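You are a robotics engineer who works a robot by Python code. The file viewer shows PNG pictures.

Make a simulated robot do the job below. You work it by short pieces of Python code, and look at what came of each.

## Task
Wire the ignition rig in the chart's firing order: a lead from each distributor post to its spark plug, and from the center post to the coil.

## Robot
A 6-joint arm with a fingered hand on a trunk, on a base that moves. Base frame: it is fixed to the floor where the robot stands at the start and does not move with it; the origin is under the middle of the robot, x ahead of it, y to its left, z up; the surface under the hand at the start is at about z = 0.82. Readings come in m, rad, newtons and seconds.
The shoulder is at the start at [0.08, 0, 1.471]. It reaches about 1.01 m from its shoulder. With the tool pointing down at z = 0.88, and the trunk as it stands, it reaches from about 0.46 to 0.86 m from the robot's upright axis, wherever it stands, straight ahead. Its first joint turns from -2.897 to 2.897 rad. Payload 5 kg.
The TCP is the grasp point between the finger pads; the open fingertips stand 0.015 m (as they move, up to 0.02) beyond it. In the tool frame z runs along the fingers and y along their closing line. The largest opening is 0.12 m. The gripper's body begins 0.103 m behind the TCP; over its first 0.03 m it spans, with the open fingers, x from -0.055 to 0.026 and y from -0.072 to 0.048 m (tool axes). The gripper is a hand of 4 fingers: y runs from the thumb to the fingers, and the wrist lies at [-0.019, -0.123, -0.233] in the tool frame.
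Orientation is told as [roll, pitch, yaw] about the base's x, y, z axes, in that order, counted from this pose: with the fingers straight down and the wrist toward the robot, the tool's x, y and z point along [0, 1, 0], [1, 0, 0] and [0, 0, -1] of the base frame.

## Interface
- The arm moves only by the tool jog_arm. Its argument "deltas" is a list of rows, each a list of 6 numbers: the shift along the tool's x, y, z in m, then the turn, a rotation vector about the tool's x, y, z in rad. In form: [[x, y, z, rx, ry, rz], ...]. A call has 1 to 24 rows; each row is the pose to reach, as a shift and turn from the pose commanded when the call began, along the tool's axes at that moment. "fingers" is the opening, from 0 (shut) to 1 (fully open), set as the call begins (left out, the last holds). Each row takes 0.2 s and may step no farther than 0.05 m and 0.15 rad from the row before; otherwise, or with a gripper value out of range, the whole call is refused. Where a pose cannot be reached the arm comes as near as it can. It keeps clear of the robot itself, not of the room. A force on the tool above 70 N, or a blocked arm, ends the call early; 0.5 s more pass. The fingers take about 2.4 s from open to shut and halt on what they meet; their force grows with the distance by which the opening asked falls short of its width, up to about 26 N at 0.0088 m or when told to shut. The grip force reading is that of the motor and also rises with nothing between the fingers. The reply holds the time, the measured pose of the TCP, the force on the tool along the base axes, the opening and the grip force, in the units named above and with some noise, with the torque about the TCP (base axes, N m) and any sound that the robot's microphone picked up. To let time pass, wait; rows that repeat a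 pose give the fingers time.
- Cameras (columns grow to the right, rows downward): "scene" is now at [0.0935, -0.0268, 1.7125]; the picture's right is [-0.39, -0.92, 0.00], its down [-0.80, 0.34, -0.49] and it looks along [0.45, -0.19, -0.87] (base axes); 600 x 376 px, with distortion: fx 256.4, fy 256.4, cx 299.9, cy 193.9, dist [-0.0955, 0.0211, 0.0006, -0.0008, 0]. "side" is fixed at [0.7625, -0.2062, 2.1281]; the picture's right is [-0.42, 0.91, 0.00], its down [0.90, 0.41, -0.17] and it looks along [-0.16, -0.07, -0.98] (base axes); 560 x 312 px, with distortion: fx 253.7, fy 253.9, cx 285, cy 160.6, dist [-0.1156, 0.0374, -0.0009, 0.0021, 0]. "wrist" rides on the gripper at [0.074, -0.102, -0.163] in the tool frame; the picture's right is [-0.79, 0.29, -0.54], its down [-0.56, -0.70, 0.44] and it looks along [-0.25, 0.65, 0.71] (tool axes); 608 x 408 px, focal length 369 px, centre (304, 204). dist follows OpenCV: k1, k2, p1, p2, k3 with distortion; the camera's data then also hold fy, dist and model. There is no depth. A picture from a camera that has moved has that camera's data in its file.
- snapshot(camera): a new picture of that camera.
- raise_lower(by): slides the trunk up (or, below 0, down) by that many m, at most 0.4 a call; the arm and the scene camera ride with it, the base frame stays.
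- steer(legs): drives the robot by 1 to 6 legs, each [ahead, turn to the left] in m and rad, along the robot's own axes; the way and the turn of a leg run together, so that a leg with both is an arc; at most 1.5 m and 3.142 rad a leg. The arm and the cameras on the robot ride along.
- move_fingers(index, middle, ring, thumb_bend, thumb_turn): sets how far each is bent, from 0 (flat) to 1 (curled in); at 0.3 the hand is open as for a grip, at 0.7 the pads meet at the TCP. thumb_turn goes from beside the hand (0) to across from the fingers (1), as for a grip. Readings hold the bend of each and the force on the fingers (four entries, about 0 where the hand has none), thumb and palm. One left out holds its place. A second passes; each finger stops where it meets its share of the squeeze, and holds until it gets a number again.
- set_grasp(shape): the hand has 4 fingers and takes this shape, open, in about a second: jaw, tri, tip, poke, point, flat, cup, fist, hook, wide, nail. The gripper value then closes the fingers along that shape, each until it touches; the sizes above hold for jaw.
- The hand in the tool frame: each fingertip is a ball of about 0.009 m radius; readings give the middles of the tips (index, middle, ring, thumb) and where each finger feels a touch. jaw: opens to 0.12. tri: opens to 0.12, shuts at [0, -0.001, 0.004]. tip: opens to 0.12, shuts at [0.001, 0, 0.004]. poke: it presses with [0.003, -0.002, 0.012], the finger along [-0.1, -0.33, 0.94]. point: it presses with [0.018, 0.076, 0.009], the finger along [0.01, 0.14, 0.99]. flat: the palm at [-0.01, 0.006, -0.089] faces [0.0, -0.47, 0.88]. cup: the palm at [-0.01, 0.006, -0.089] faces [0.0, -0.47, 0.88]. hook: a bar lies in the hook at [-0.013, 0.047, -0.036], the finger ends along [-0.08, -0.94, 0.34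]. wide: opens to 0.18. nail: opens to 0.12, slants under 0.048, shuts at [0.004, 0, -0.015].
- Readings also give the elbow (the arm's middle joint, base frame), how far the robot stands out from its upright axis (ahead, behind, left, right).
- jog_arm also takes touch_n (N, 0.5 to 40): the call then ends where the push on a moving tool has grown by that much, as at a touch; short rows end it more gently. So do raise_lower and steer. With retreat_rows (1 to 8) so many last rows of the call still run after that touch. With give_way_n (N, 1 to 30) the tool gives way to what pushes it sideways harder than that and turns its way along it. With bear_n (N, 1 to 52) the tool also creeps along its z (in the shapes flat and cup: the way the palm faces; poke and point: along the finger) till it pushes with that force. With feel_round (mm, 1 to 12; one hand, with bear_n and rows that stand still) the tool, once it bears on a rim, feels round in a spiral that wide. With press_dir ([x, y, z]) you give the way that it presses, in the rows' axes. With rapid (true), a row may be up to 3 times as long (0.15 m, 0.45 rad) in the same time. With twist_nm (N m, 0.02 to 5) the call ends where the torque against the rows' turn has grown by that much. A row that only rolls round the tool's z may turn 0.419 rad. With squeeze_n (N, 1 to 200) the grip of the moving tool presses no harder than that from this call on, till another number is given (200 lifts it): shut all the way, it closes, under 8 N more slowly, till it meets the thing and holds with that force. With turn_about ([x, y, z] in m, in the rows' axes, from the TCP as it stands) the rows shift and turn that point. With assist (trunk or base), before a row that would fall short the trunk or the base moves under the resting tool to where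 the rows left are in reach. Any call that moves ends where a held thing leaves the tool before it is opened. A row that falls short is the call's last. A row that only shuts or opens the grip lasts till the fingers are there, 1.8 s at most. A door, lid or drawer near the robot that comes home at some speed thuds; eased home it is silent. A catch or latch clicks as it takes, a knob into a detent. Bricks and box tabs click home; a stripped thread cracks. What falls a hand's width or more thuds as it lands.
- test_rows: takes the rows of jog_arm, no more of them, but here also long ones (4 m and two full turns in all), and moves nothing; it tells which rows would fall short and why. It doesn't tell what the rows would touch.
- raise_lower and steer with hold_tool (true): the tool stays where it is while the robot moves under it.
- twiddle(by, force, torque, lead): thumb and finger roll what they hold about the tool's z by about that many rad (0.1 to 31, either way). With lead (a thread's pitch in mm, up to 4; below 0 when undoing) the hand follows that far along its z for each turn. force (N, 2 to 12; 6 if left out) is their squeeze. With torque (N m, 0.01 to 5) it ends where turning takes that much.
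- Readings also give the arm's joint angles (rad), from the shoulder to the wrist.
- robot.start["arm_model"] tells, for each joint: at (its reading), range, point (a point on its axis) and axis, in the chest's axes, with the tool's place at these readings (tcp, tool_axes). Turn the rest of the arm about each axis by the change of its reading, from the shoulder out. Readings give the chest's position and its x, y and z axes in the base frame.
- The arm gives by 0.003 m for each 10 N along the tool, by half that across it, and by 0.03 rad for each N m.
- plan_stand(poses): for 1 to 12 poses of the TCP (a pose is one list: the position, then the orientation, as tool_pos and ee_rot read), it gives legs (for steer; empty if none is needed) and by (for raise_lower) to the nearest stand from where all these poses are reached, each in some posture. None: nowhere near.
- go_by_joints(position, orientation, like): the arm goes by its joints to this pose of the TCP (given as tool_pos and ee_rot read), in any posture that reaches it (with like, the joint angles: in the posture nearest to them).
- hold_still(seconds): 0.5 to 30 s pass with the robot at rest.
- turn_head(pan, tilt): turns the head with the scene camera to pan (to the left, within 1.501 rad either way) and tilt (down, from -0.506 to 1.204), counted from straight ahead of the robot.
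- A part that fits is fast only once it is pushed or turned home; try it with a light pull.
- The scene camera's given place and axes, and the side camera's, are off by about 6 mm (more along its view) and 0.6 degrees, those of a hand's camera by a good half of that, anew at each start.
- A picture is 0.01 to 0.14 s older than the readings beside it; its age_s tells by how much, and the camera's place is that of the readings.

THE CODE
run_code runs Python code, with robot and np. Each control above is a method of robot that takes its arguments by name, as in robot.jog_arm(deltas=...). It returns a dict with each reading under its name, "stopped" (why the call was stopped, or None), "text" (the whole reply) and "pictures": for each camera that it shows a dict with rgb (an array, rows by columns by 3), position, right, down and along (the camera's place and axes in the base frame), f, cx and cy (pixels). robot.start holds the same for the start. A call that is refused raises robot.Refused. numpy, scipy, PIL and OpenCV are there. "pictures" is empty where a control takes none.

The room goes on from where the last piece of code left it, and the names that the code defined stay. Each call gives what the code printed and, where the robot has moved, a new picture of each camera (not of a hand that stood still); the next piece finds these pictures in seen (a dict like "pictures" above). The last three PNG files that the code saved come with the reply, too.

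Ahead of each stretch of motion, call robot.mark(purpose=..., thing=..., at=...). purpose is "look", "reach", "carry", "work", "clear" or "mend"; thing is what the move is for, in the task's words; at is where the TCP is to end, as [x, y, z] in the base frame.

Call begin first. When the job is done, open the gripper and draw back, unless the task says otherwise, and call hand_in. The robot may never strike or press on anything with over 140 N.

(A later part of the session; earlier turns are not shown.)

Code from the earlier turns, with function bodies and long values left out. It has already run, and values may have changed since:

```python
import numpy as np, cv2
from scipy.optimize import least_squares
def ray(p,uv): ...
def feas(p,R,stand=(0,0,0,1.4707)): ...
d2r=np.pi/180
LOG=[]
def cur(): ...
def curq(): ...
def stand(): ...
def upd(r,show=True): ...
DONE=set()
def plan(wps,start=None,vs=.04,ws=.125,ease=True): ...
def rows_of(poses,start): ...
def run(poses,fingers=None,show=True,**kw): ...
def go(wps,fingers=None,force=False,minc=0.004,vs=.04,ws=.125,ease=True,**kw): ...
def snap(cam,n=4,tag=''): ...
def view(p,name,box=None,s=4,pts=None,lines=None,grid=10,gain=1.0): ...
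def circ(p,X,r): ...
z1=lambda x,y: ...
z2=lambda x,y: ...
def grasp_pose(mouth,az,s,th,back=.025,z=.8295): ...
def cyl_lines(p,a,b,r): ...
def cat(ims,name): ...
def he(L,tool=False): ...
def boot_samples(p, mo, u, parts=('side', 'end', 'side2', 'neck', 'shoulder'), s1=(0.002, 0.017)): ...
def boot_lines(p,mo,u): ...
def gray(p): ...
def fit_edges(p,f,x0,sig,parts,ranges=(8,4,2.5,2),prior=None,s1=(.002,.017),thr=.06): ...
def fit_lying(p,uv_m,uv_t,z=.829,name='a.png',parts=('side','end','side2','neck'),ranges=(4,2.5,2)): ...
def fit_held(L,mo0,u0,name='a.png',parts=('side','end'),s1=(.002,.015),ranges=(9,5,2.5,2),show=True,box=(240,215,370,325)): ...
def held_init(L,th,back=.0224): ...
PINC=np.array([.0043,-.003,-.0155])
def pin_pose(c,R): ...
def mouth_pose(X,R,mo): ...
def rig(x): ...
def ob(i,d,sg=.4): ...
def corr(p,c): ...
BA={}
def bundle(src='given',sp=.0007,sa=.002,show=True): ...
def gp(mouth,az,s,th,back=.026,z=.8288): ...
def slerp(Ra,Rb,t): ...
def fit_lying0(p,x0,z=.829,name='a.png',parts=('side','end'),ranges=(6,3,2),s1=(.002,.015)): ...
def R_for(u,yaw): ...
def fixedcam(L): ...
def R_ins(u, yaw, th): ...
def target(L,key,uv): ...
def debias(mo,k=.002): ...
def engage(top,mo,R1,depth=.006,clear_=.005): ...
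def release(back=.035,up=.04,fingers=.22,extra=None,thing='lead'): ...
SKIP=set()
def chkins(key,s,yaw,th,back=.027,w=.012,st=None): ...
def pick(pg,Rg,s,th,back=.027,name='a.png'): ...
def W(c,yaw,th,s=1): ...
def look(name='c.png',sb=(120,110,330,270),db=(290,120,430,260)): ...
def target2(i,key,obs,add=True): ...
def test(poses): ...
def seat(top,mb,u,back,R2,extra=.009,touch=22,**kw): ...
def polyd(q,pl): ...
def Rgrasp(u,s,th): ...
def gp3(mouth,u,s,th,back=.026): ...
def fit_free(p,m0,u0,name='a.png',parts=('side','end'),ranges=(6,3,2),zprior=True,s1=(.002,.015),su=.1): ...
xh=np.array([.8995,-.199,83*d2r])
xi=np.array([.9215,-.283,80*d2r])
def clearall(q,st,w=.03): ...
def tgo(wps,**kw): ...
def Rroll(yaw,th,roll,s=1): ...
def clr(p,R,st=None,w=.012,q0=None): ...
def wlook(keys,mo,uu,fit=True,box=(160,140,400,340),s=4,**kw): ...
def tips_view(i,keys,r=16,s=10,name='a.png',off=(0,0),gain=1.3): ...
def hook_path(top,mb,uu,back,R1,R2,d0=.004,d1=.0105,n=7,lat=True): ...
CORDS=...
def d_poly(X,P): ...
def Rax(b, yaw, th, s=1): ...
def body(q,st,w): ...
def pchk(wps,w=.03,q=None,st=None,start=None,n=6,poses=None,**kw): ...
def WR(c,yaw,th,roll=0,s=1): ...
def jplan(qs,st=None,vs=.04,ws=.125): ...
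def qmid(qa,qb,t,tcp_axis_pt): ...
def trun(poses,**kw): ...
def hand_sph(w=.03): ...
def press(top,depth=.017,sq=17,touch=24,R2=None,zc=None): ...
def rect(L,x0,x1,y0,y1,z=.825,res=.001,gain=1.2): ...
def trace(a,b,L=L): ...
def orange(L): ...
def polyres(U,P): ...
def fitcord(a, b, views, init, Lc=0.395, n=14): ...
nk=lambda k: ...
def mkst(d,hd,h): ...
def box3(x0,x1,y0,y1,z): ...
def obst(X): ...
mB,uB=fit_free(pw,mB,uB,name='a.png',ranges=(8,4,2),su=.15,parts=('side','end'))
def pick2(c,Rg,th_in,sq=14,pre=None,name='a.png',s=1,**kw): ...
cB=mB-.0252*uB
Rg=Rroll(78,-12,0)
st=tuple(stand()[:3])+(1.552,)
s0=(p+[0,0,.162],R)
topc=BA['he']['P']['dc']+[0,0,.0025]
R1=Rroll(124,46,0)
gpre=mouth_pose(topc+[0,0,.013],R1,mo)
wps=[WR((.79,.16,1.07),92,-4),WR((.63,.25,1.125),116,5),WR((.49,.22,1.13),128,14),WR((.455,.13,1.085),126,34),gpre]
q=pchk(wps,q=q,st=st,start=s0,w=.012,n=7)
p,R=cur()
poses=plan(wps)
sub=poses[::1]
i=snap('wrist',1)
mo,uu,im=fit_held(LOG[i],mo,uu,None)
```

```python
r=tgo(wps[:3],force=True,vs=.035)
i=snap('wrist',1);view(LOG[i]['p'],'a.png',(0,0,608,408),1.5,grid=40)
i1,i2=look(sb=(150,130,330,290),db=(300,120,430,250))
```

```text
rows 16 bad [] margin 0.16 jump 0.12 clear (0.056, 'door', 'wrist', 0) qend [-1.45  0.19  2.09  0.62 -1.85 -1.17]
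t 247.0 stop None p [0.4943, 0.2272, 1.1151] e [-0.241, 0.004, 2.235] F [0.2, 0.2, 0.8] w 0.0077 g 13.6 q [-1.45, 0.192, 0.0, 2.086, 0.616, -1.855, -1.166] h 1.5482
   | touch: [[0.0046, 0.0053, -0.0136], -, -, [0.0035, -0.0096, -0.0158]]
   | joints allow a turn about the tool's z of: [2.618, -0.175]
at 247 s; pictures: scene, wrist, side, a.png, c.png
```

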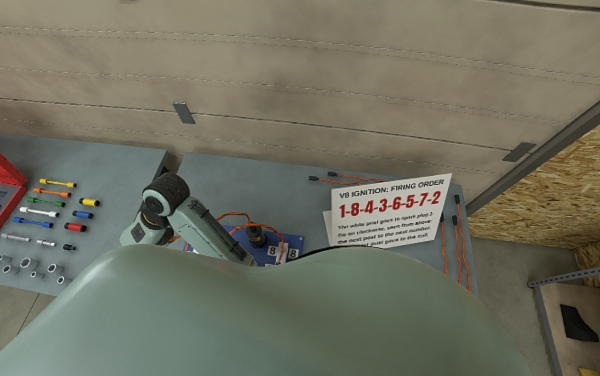

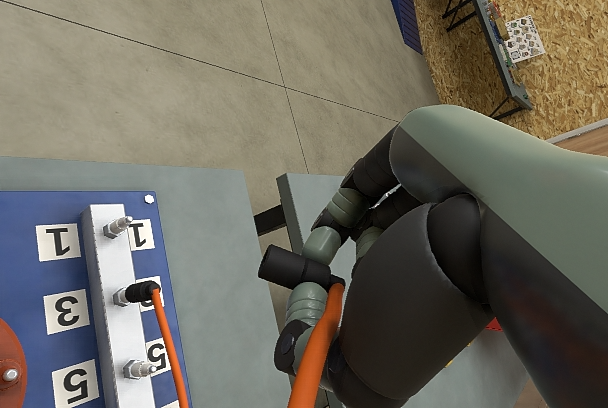

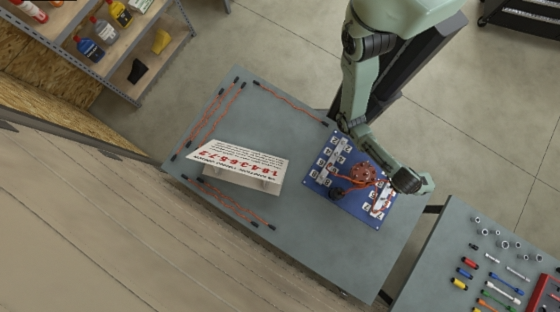

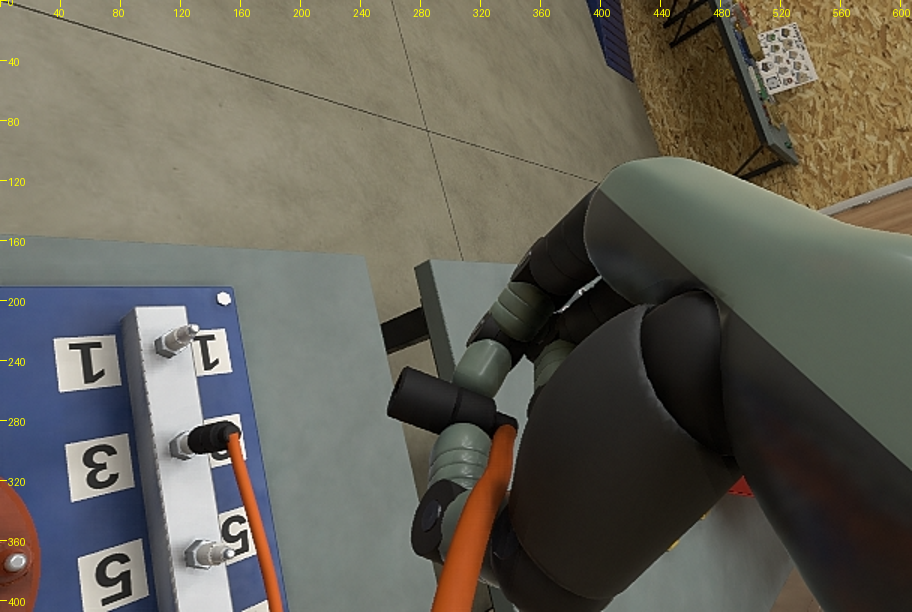

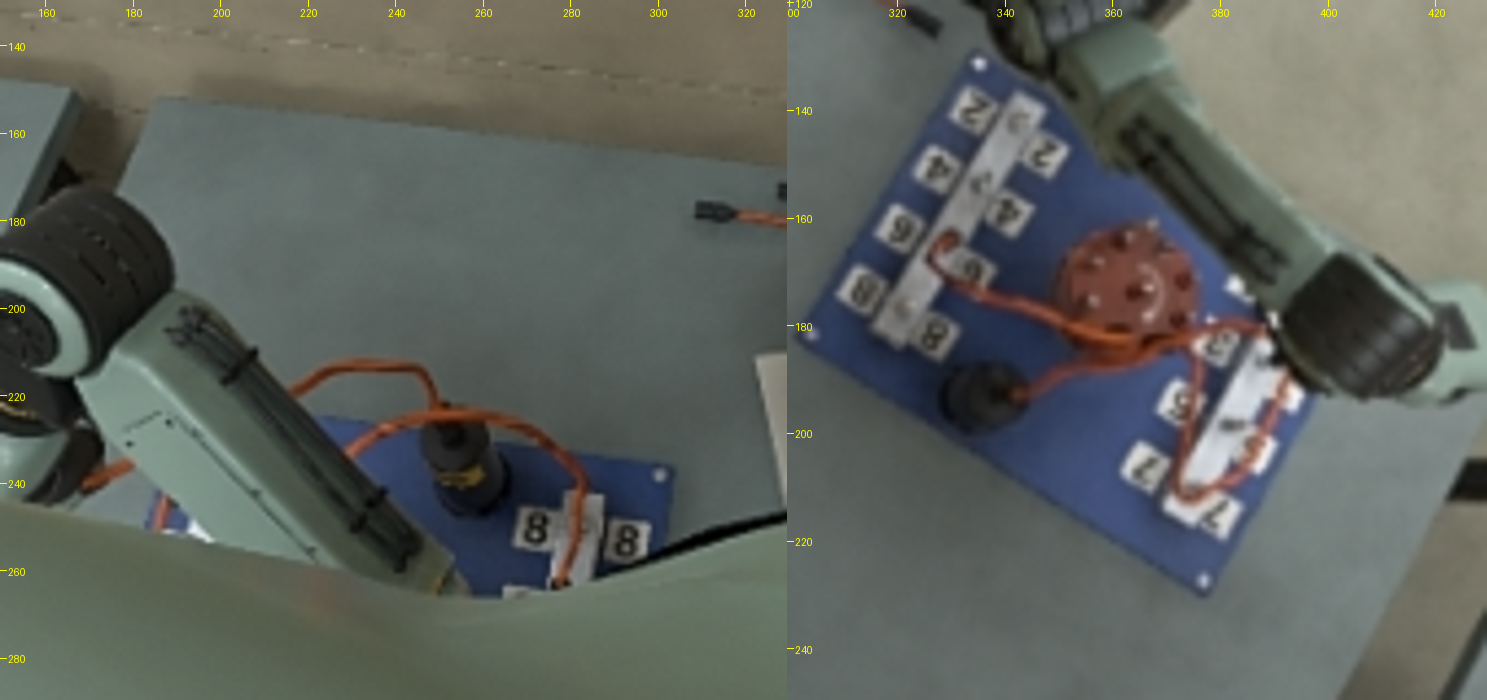

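```python
mo,uu,im=fit_held(LOG[i],mo,uu,None)
R1=Rroll(124,47,3);gpre=mouth_pose(topc+[0,0,.014],R1,mo)
wp=[WR((.462,.135,1.085),127,34),gpre];pchk(wp,w=.012,vs=.025)
r=tgo(wp,force=True,vs=.025,ws=.09)
i,mo,uu=wlook(['dc','d1','d2','d7','d8','d4','d5'],mo,uu)
i1,i2=look(sb=(150,130,330,290),db=(300,120,430,250))
```

```text
held mouth [ 0.0279 -0.0046 -0.0063] u [ 0.9668 -0.09    0.2393] th 76.1 uy -5.2 back 0.0261 off [-0.0006  0.0004  0.0026] (25, 25, 0.15)
rows 9 bad [] marg 0.19 jump 0.16 q2min -0.48 [('d6', (14, 19, 8)), ('cC', (20, 19, 8)), ('d3', (24, 24, 8)), ('cA', (29, 24, 8)), ('d5', (39, 3, 8)), ('d4', (40, 24, 8))] qend [-1.07 -0.48  2.22  0.87 -1.16 -2.09]
rows 9 bad [] margin 0.19 jump 0.17 clear (0.013, 'd6', 'tDist', 8) qend [-1.07 -0.48  2.22  0.87 -1.16 -2.09]
t 249.1 stop None p [0.5009, 0.0903, 1.023] e [-0.827, -0.051, 2.162] F [-1.0, 0.0, -0.5] w 0.0076 g 13.0 q [-1.063, -0.48, 0.0, 2.222, 0.874, -1.157, -2.093] h 1.5482
   | touch: [[0.0039, 0.0062, -0.0137], -, -, [0.003, -0.0106, -0.0155]]
   | joints allow a turn about the tool's z of: [0.873, -1.92]
held mouth [ 0.0279 -0.0046 -0.0061] u [ 0.9665 -0.0929  0.2394] th 76.1 uy -5.3 back 0.0261 off [-0.0006  0.0005  0.0027] (25, 25, 0.2)
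{'dc': (232.2, 253.6), 'd1': (225.6, 165.2), 'd2': (189.1, 192.5), 'd7': (167.5, 272.6), 'd8': (249.9, 190.0), 'd4': (256.0, 239.6), 'd5': (183.8, 336.5)}
at 249 s; pictures: scene, wrist, side, b.png, a.png, c.png
```

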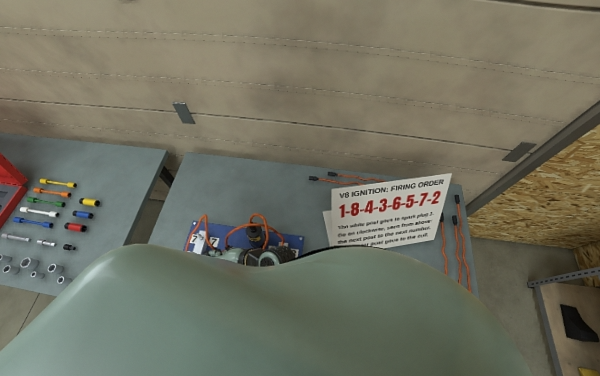

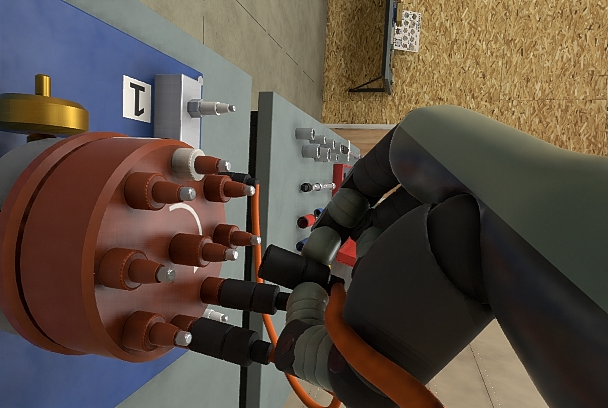

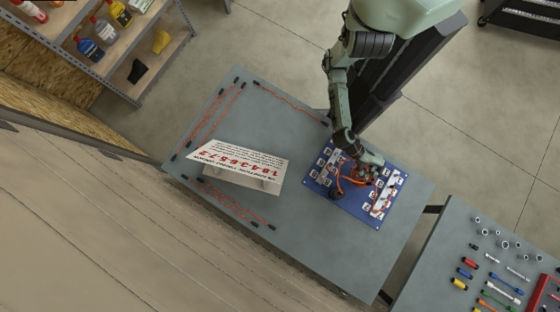

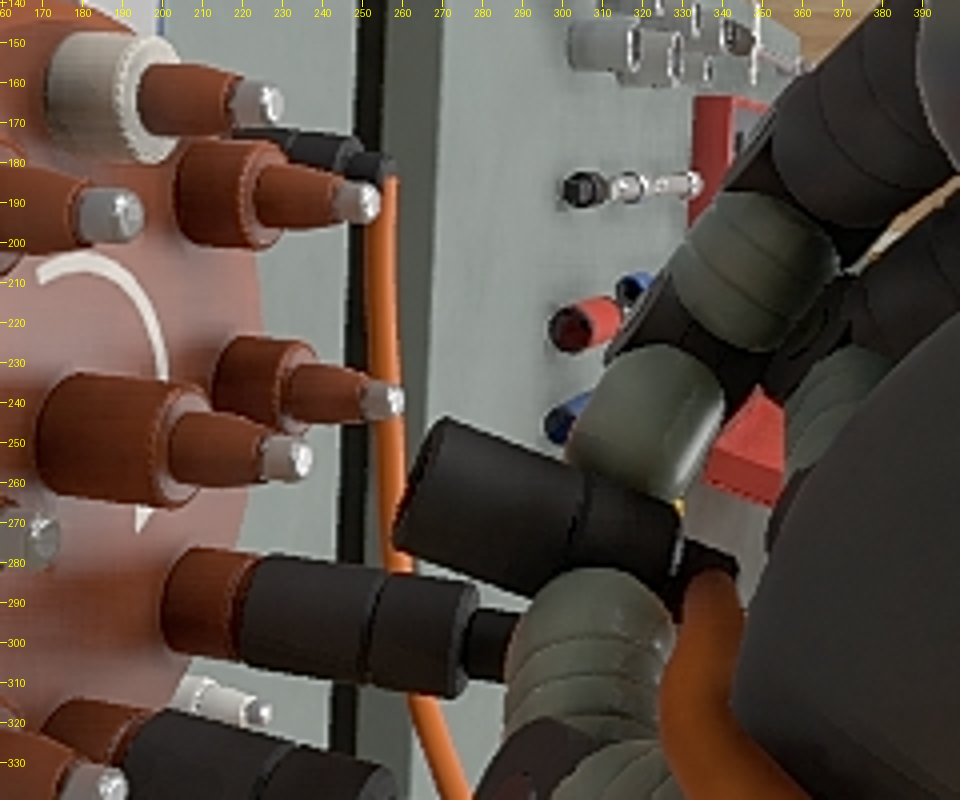

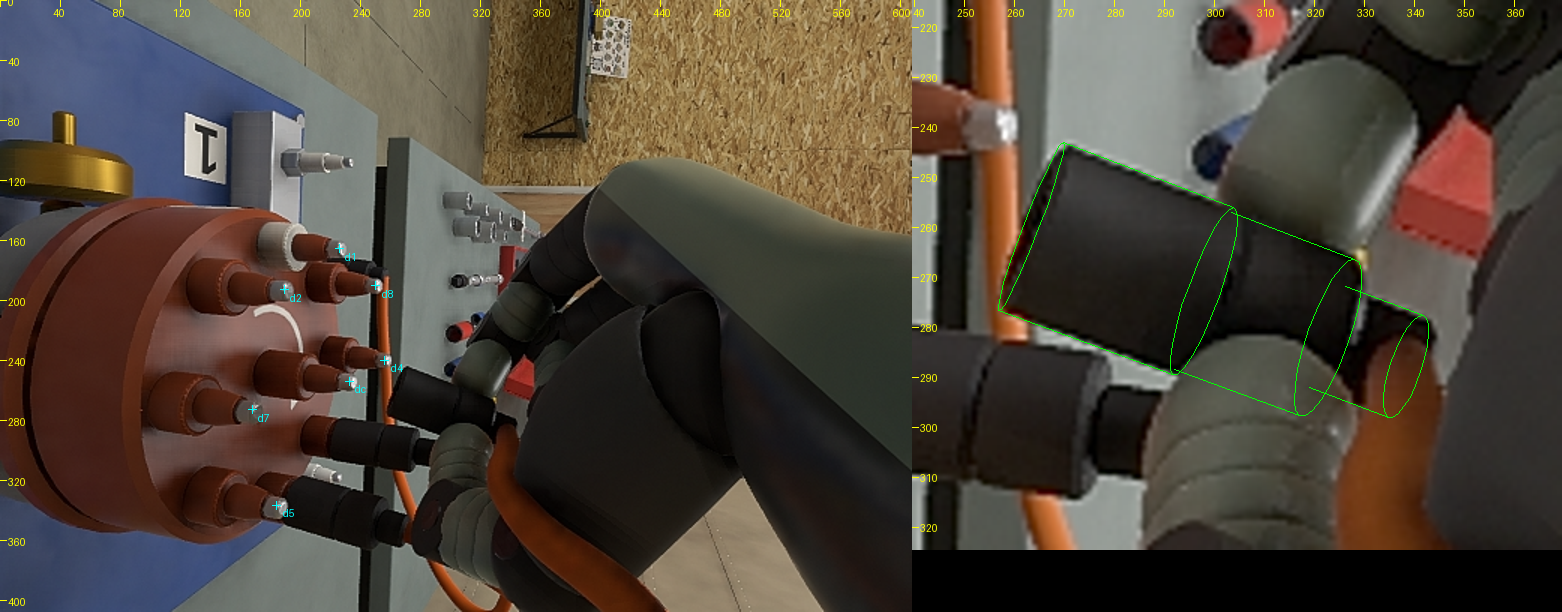

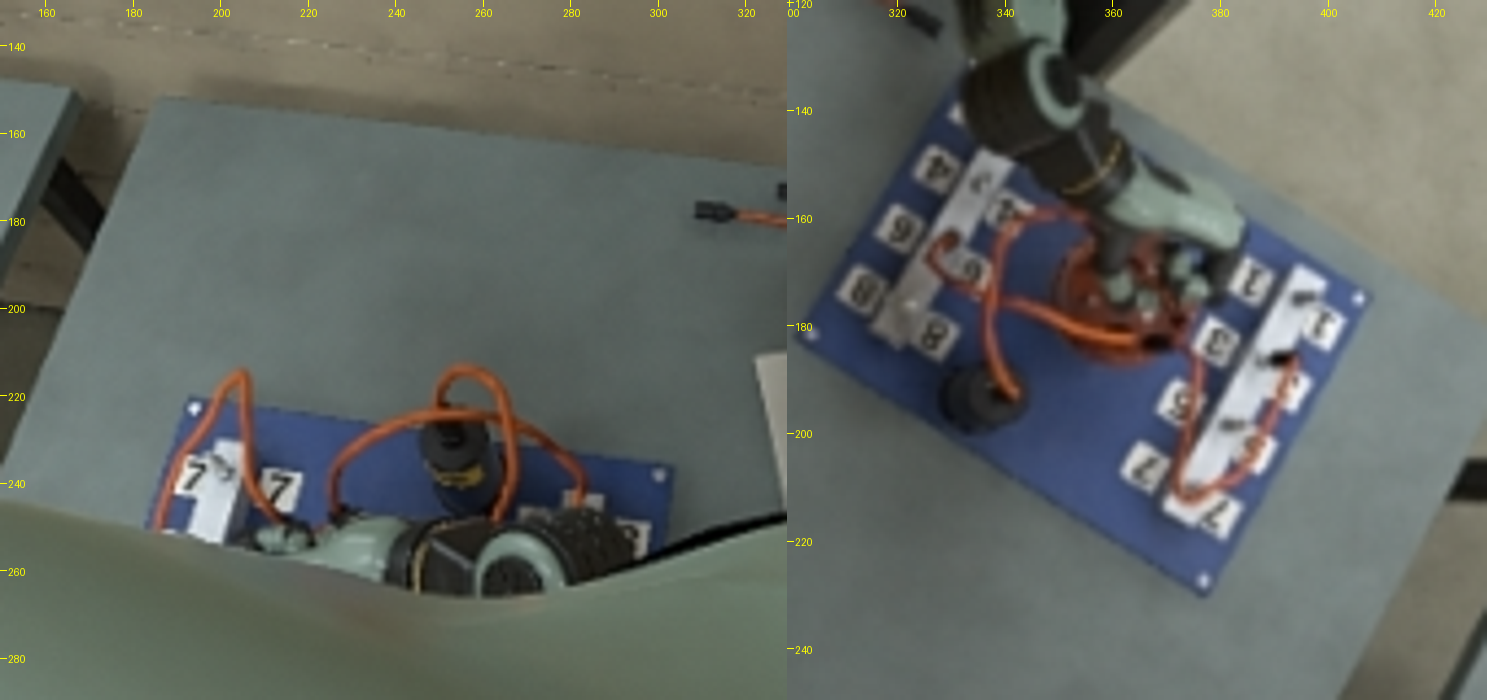

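```python
top=target2(i,'dc',{'dc':(231,254.2),'d1':(223.5,165.5),'d2':(187.3,193),'d7':(166.3,273.5),'d8':(248.5,190),'d4':(255,239.5),'d5':(183.3,338)})
mb=debias(mo,.0012);back=.0261
R2=Rroll(122,50,2)
A,B=hook_path(top,mb,uu,back,R1,R2,n=5)
poses=plan([A[0]],vs=.004,ws=.06,ease=False)+A[1:]+B
pchk(None,poses=poses,w=.012)
robot.mark(purpose='work',thing='press the coil lead onto the center post',at=B[-1][0].tolist())
r=trun(poses,touch_n=8)
i,_,_=wlook(['dc','d1','d2'],mo,uu,fit=False)
```

```text
pnp res 0.4 shift [ 0.0001 -0.0008 -0.0003]
tilt 29 az 40
rows 12 bad [] marg 0.35 jump 0.03 q2min -0.55 [('d6', (10, 19, 2)), ('cC', (14, 19, 3)), ('d3', (20, 24, 2)), ('d5', (20, 3, 9)), ('d7', (21, 3, 11)), ('d8', (23, 0, 11))] qend [-1.09 -0.55  2.17  0.9  -1.   -2.2 ]
t 251.9 stop None p [0.491, 0.0854, 0.9994] e [-0.865, -0.038, 2.132] F [0.1, 2.9, 3.1] w 0.007 g 13.2 q [-1.1, -0.539, 0.0, 2.171, 0.895, -1.009, -2.178] h 1.5477
   | touch: [[0.0046, 0.0061, -0.0143], -, -, [0.0016, -0.0102, -0.0165]]
   | joints allow a turn about the tool's z of: [0.698, -2.094]
{'dc': (278.3, 273.8), 'd1': (274.2, 185.4), 'd2': (246.7, 219.2)}
at 252 s; pictures: scene, wrist, side, b.png, a.png
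```

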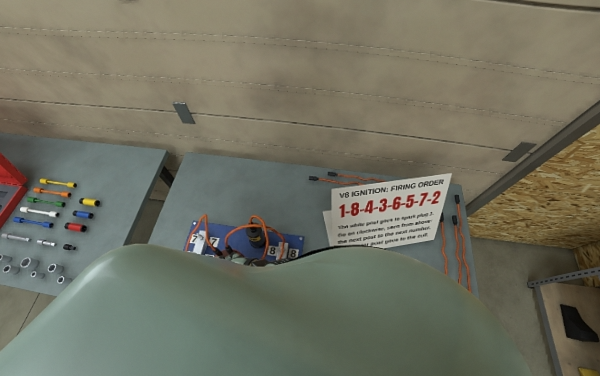

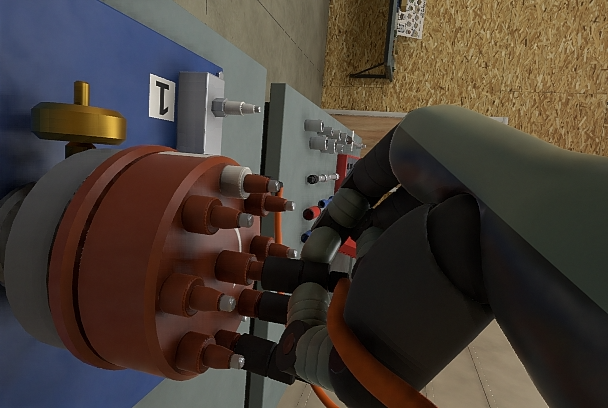

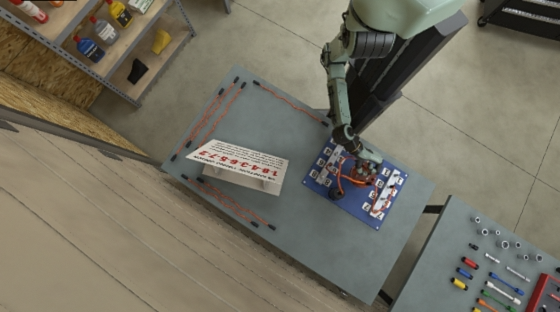

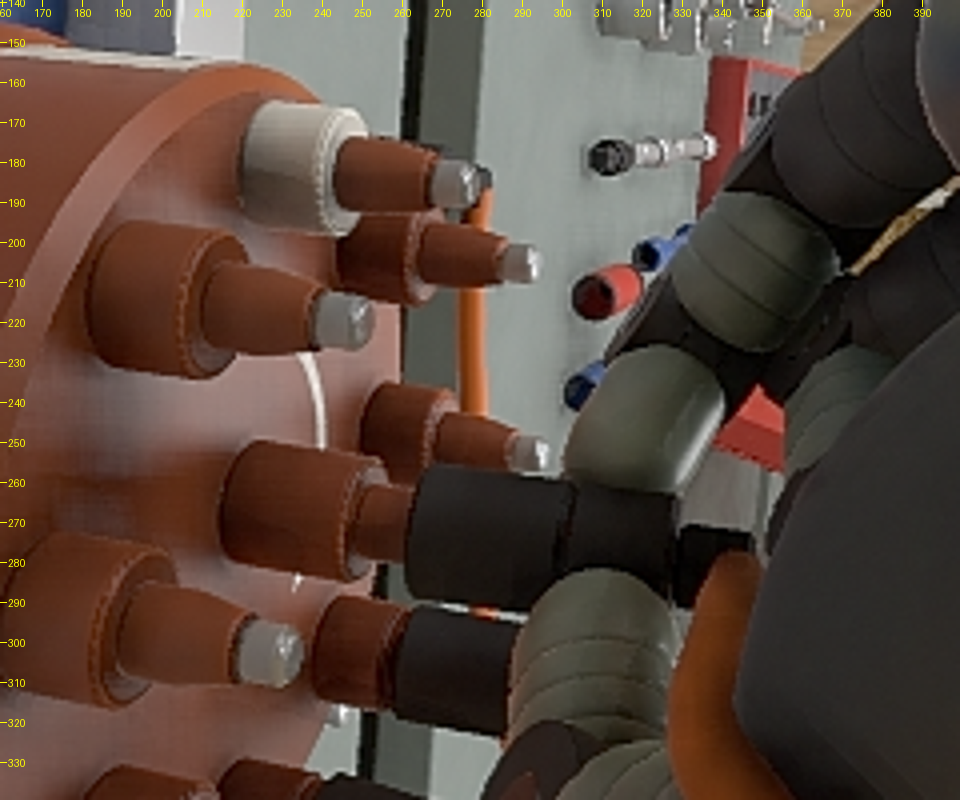

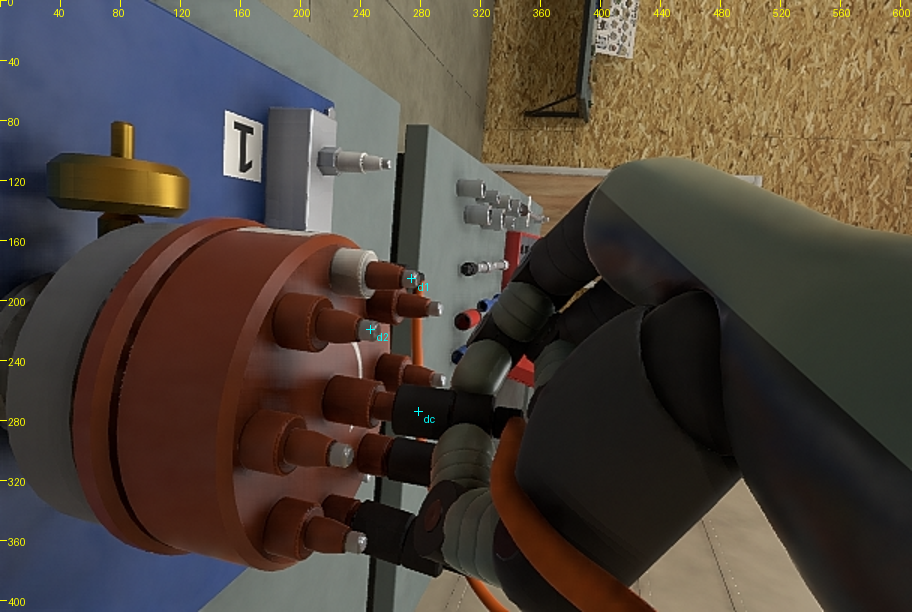

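```python
r=press(top,depth=.016)
i,_,_=wlook(['dc','d1','d2'],mo,uu,fit=False)
```

```text
pinch-top [-0.0016  0.0009  0.0165]
rows 6 bad [] marg 0.39 jump 0.01 q2min -0.54 [('d5', (5, 3, 5)), ('d8', (7, 0, 5)), ('d7', (9, 3, 5))] qend [-1.09 -0.54  2.12  0.93 -0.99 -2.23]
t 253.4 stop None p [0.4924, 0.0845, 0.9899] e [-0.869, -0.041, 2.13] F [-1.1, 3.7, 16.6] w 0.0085 g 17.6 q [-1.091, -0.538, 0.0, 2.14, 0.918, -0.993, -2.213] h 1.5473
   | touch: [[0.0052, 0.0072, -0.0118], -, -, [0.0021, -0.0091, -0.0152]]
   | joints allow a turn about the tool's z of: [0.698, -2.269]
   | heard: snap
{'dc': (296.4, 273.6), 'd1': (292.6, 184.3), 'd2': (268.6, 218.5)}
at 253 s; pictures: scene, wrist, side, b.png, a.png
```

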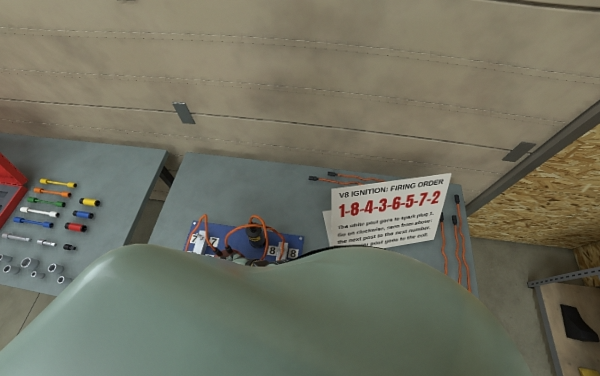

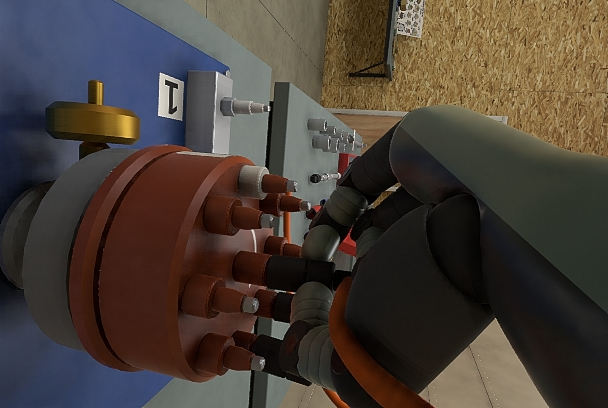

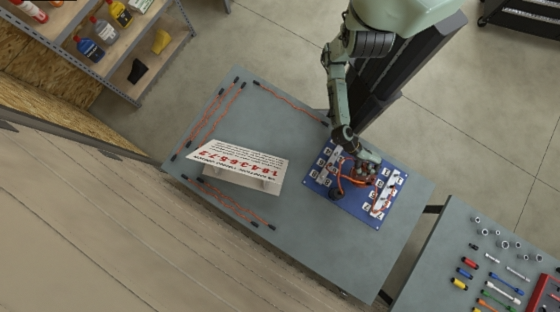

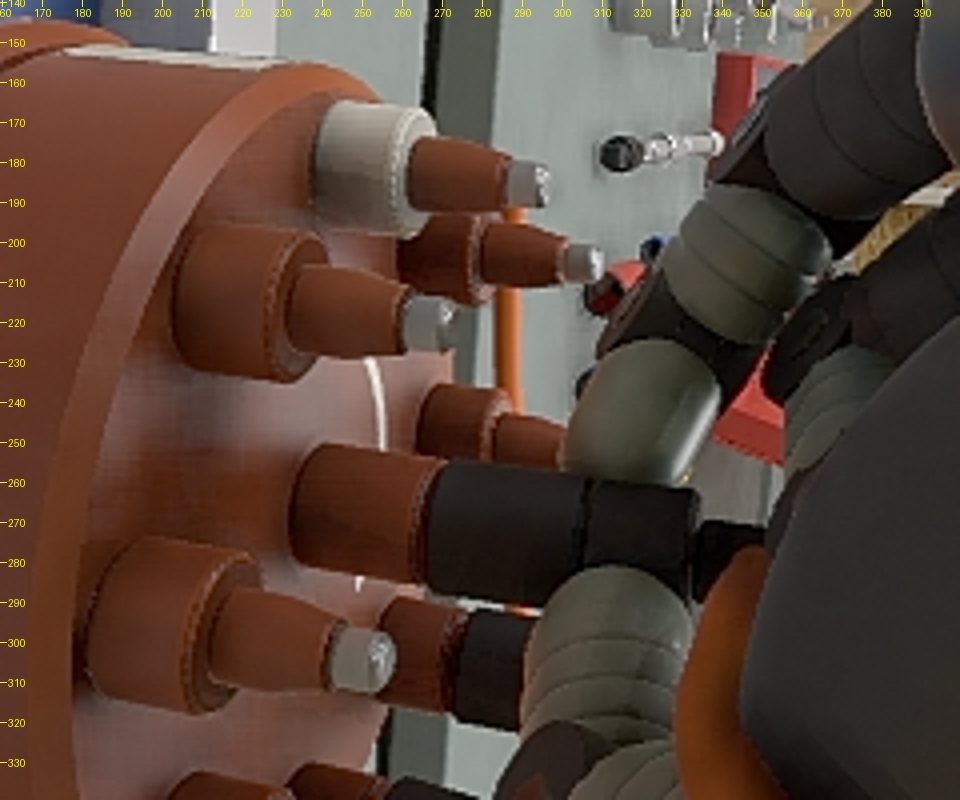

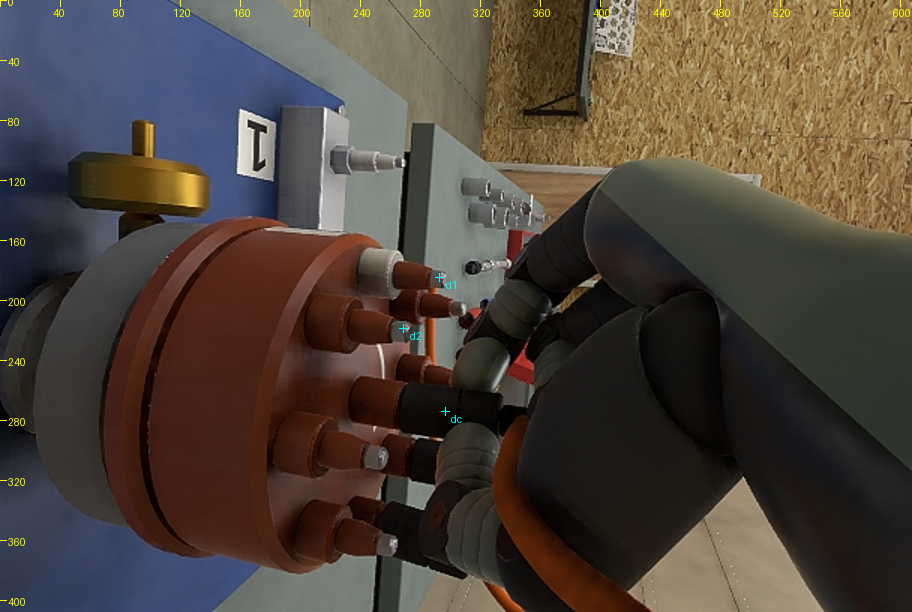

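```python
DONE.add('dc');SKIP.clear()
p,R=cur();c0=p+R@PINC;b=np.array([np.cos(212*d2r),np.sin(212*d2r),0]);yv=np.array([np.cos(122*d2r),np.sin(122*d2r),0])
rel=[(p+[0,0,.0015],R),(p+[0,0,.003],R),(p+.001*b+[0,0,.007],R)]
end=WR(c0+.035*b+.012*yv+[0,0,.065],122,45)
poses=rel+plan([WR(c0+.008*b+.003*yv+[0,0,.03],122,49),end],start=rel[-1],vs=.014)
SKIP.update({'dc','cB'});pchk(None,poses=poses);SKIP.clear()
robot.mark(purpose='clear',thing='coil lead on the center post',at=end[0].tolist())
r=trun(poses,fingers=.24)
i=snap('wrist',1);view(LOG[i]['p'],'a.png',(0,0,608,408),1.5,grid=40)
i1,i2=look(sb=(170,180,320,290),db=(300,120,430,250))
```

```text
rows 10 bad [] marg 0.16 jump 0.06 q2min -0.59 [('d5', (9, 19, 0)), ('d8', (12, 18, 0)), ('d7', (16, 19, 0)), ('d6', (19, 25, 0)), ('d1', (22, 18, 0)), ('d4', (23, 24, 0))] qend [-1.2  -0.59  2.4   0.7  -1.12 -1.89]
t 255.8 stop None p [0.4547, 0.0755, 1.0466] e [-0.781, 0.009, 2.13] F [-0.5, -0.1, 0.7] w 0.0293 g 0.1 q [-1.213, -0.595, 0.0, 2.393, 0.689, -1.108, -1.89] h 1.548
   | joints allow a turn about the tool's z of: [0.698, -1.396]
at 256 s; pictures: scene, wrist, side, a.png, c.png
```

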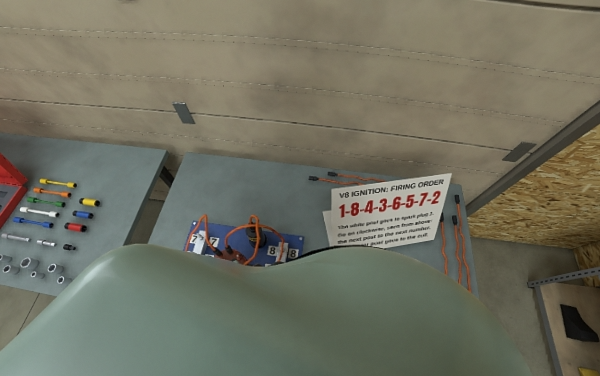

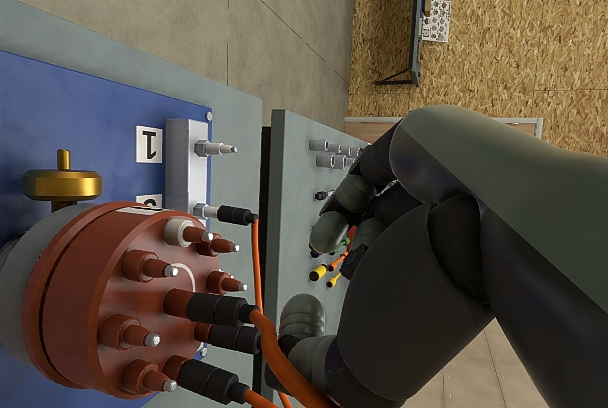

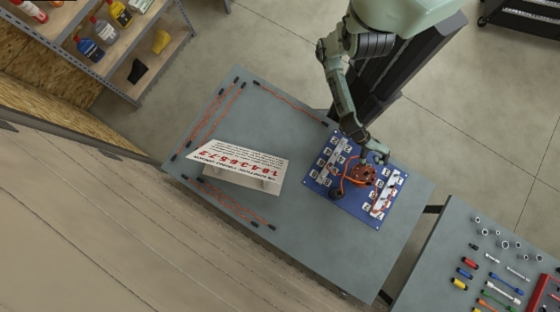

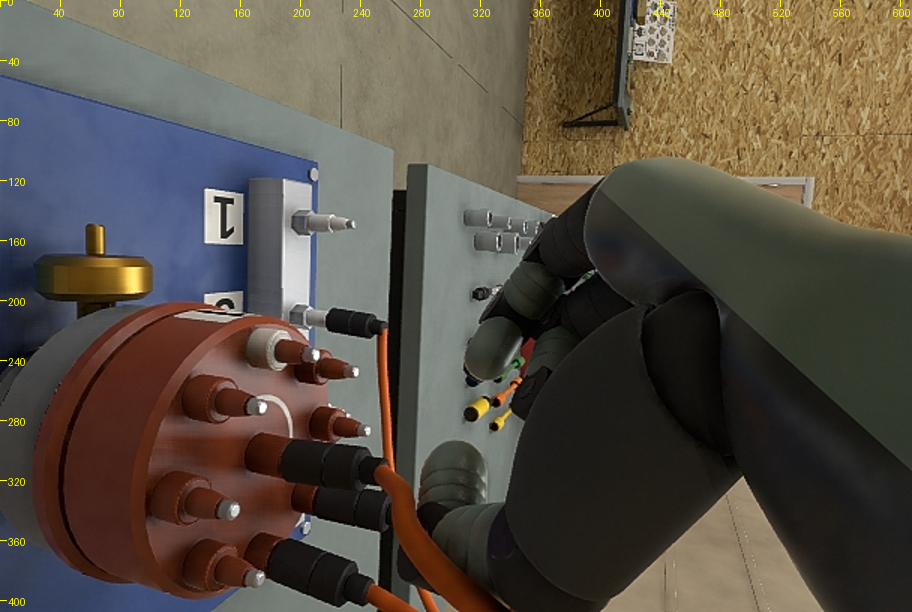

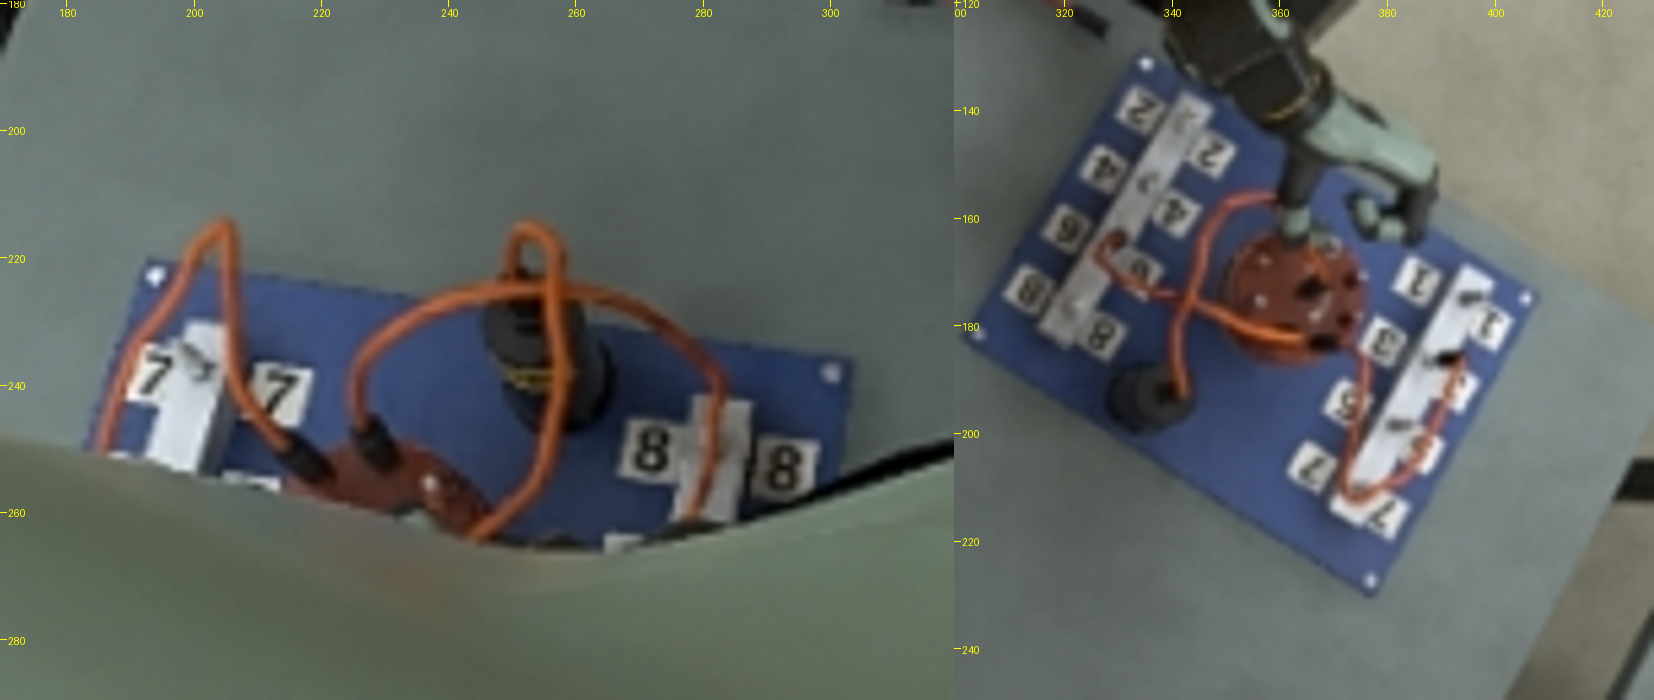

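```python
i1=snap('scene',3);i2=snap('side',3);S,D=fixedcam(LOG[i1]),fixedcam(LOG[i2]);pw=he(LOG[i])
cat([view(LOG[i1]['p'],None,(215,205,295,275),10,grid=10,gain=1.3),view(LOG[i2]['p'],None,(320,145,390,205),700/60,grid=10,gain=1.3)],'b.png')
def fitcord2(a,b,views,init,Lc=.395,n=16):
    I=np.array([a]+list(init)+[b],float);s=np.r_[0,np.cumsum(np.linalg.norm(np.diff(I,axis=0),axis=1))]
    X0=np.c_[[np.interp(np.linspace(0,s[-1],n),s,I[:,k]) for k in range(3)]].T
    def res(x):
        X=np.vstack([a,x.reshape(-1,3),b]);e=[(np.linalg.norm(np.diff(X,axis=0),axis=1)-Lc/(n-1))/.002,(np.diff(X,2,axis=0)/.006).ravel()]
        for cam,P,sg in views:
            for uv in P:
                C_,v=ray(cam,uv);Y=X-C_;Y=Y-np.outer(Y@v,v);e.append(d_poly(np.zeros((1,3)),Y)/sg)
        return np.concatenate(e)
    r=least_squares(res,X0[1:-1].ravel(),x_scale=.01);X=np.vstack([a,r.x.reshape(-1,3),b]);print('cost',round(r.cost,1));return X
CB=fitcord2(nk('coil'),nk('dc'),[(S,[(250.5,220),(252,215),(256,217),(256.7,225),(257.5,238),(256.5,250),(253,257),(245,264)],.003),
 (D,[(342,191),(340.5,184),(343.5,175),(345,166),(347,159),(352,156),(359,156),(366,165),(369,170)],.003),(pw,[(258,315),(268,335),(275,358),(295,382),(320,402)],.002)],[(.6,-.01,1.1),(.55,-.03,1.13),(.46,-.03,1.1),(.44,.03,1.04)])
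print(CB.round(3));CORDS['B']=CB
```

```text
cost 20.3
[[ 0.611  0.002  1.004]
 [ 0.614 -0.002  1.031]
 [ 0.615 -0.008  1.057]
 [ 0.609 -0.019  1.08 ]
 [ 0.595 -0.031  1.099]
 [ 0.573 -0.037  1.113]
 [ 0.548 -0.043  1.121]
 [ 0.522 -0.047  1.124]
 [ 0.496 -0.048  1.122]
 [ 0.474 -0.036  1.113]
 [ 0.461 -0.019  1.098]
 [ 0.454 -0.003  1.079]
 [ 0.455  0.015  1.058]
 [ 0.459  0.037  1.043]
 [ 0.467  0.058  1.029]
 [ 0.483  0.075  1.015]]
at 256 s; pictures: b.png
```

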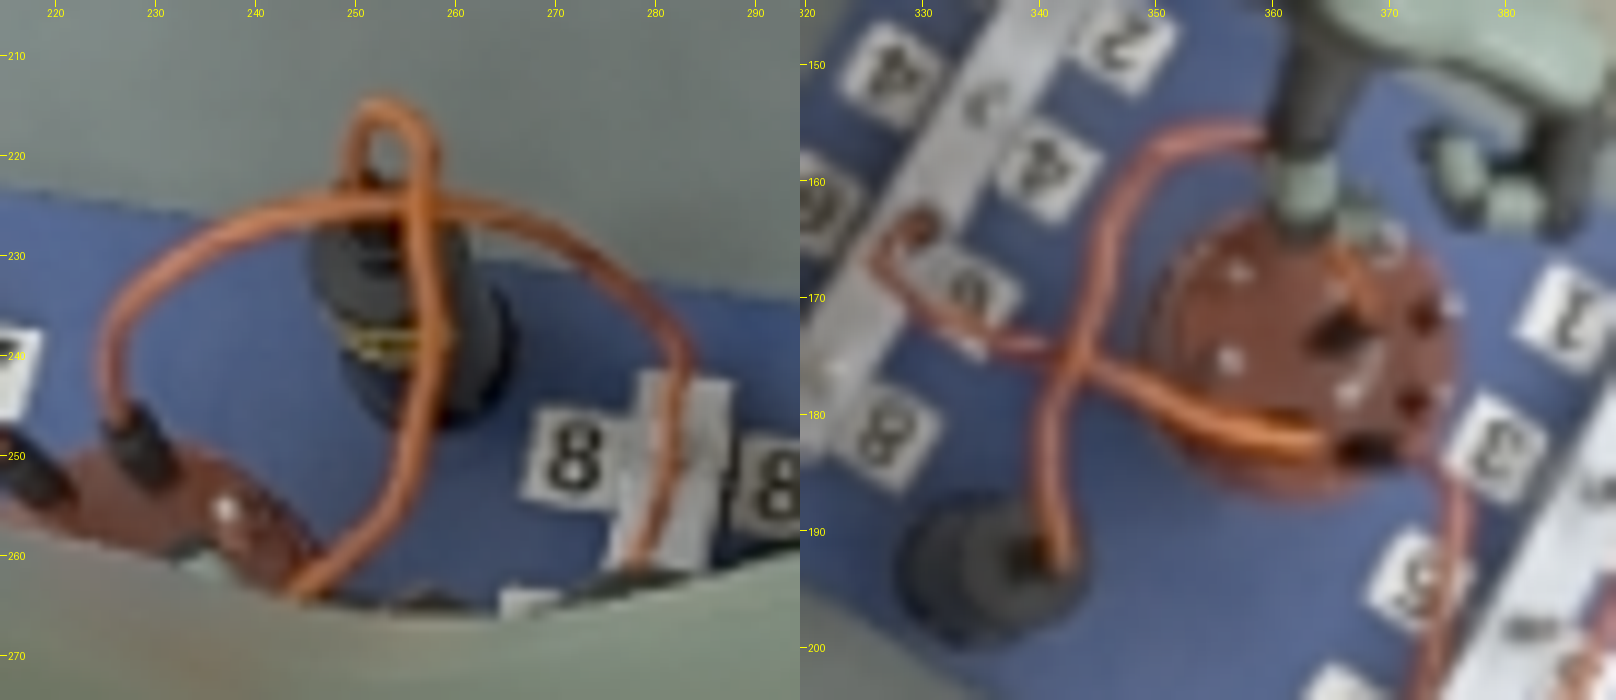

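```python
SKIP.clear();st=stand()
print(xh,xi)
cH=np.array([xh[0]-.026*np.cos(xh[2]),xh[1]-.026*np.sin(xh[2]),.829]);cI=np.array([xi[0]-.026*np.cos(xi[2]),xi[1]-.026*np.sin(xi[2]),.829])
for h in (1.548,1.50):
    s_=tuple(st[:3])+(h,)
    for th in (85,92,100): print(h,'H',th,clr(*WR(cH,-7,th-90),st=s_,w=.033))
    for th in (100,108,116): print(h,'I',th,clr(*WR(cI,-10,th-90),st=s_,w=.033))
p,R=cur();c0=p+R@PINC
wps=[WR(c0+[.01,.03,.07],112,38),WR((.53,.10,1.19),75,22),WR((.70,.0,1.17),25,12),WR((.85,-.14,1.0),-3,10),WR(cH+[0,0,.04],-7,10)]
pchk(wps,n=7)
```

```text
[ 0.8995 -0.199   1.4486] [ 0.9215 -0.283   1.3963]
1.548 H 85 ([('chart', (-34, 28)), ('table', (-2, 24)), ('door', (42, 1))], 0.83, 0.39)
1.548 H 92 ([('chart', (-13, 28)), ('table', (-2, 24)), ('door', (42, 1))], 0.85, 0.38)
1.548 H 100 ([('table', (-2, 24)), ('chart', (12, 28)), ('door', (42, 1))], 0.84, 0.39)
1.548 I 100 ([('chart', (-43, 29)), ('table', (-2, 24)), ('door', (10, 1))], 0.64, 0.51)
1.548 I 108 ([('chart', (-26, 29)), ('table', (-2, 24)), ('door', (10, 1))], 0.59, 0.53)
1.548 I 116 ([('table', (-2, 24)), ('chart', (-2, 29)), ('door', (9, 1))], 0.47, 0.58)
1.5 H 85 ([('chart', (-32, 28)), ('table', (-2, 24)), ('door', (42, 1))], 1.07, 0.33)
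1.5 H 92 ([('chart', (-11, 28)), ('table', (-2, 24)), ('door', (42, 1))], 1.08, 0.33)
1.5 H 100 ([('table', (-2, 24)), ('chart', (14, 28)), ('door', (42, 1))], 1.07, 0.34)
1.5 I 100 ([('chart', (-44, 29)), ('table', (-2, 24)), ('door', (10, 1))], 0.92, 0.43)
1.5 I 108 ([('chart', (-23, 29)), ('table', (-2, 24)), ('door', (10, 1))], 0.9, 0.44)
1.5 I 116 ([('table', (-2, 24)), ('chart', (0, 29)), ('door', (9, 1))], 0.84, 0.46)
rows 27 bad [2, 3, 4, 5, 6, 7] marg 0.0 jump 0.3 q2min -0.55 [('chart', (13, 28, 26)), ('cB', (17, 21, 0)), ('dc', (32, 25, 0)), ('table', (38, 24, 26)), ('door', (42, 1, 26)), ('cC', (56, 32, 22)), ('d6', (67, 25, 0))] qend [-0.59  0.34  1.07 -0.29 -0.8   0.19]
at 256 s; pictures: none, as the robot has not moved
```

```python
wps=[WR(c0+[.015,.06,.045],120,38),WR((.55,.20,1.155),100,20),WR((.72,.13,1.165),58,10),WR((.85,-.05,1.07),12,11),WR(cH+[-.004,.03,.10],-5,14),WR(cH+[0,0,.035],-7,14)]
pchk(wps,n=7,vs=.045,ws=.14)
robot.mark(purpose='reach',thing='nearer lead behind the chart',at=WR(cH,-7,14)[0].tolist())
r=tgo(wps,force=True,fingers=.28,vs=.045,ws=.14)
i=snap('wrist',1);view(LOG[i]['p'],'b.png',(0,0,608,408),1.5,grid=40)
pw=he(LOG[i]);mH,uH=fit_free(pw,np.r_[xh[:2],.829],[np.cos(xh[2]),np.sin(xh[2]),0],ranges=(12,6,3,2))
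i1,i2=look(sb=(170,140,350,290),db=(260,120,430,260))
```

```text
rows 24 bad [] marg 0.13 jump 0.23 q2min -0.52 [('dc', (21, 25, 0)), ('cB', (21, 21, 0)), ('chart', (24, 28, 23)), ('table', (33, 24, 23)), ('door', (42, 1, 23)), ('cC', (55, 32, 18)), ('d6', (59, 19, 0))] qend [-0.62  0.36  1.03 -0.39 -0.8   0.25]
rows 24 bad [] margin 0.13 jump 0.23 clear (0.021, 'cB', 'tProx', 0) qend [-0.62  0.36  1.03 -0.39 -0.8   0.25]
t 261.2 stop None p [0.9003, -0.2314, 0.8483] e [-0.238, 0.002, -0.12] F [-0.7, 0.3, -1.1] w 0.0337 g 0.0 q [-0.621, 0.365, 0.0, 1.018, -0.389, -0.791, 0.248] h 1.548
   | joints allow a turn about the tool's z of: [0.873, -1.222]
mouth [ 0.8969 -0.1978  0.8285] az 82.9 pitch -0.9 (25, 25, 0.21)
at 261 s; pictures: scene, wrist, side, b.png, a.png, c.png
```

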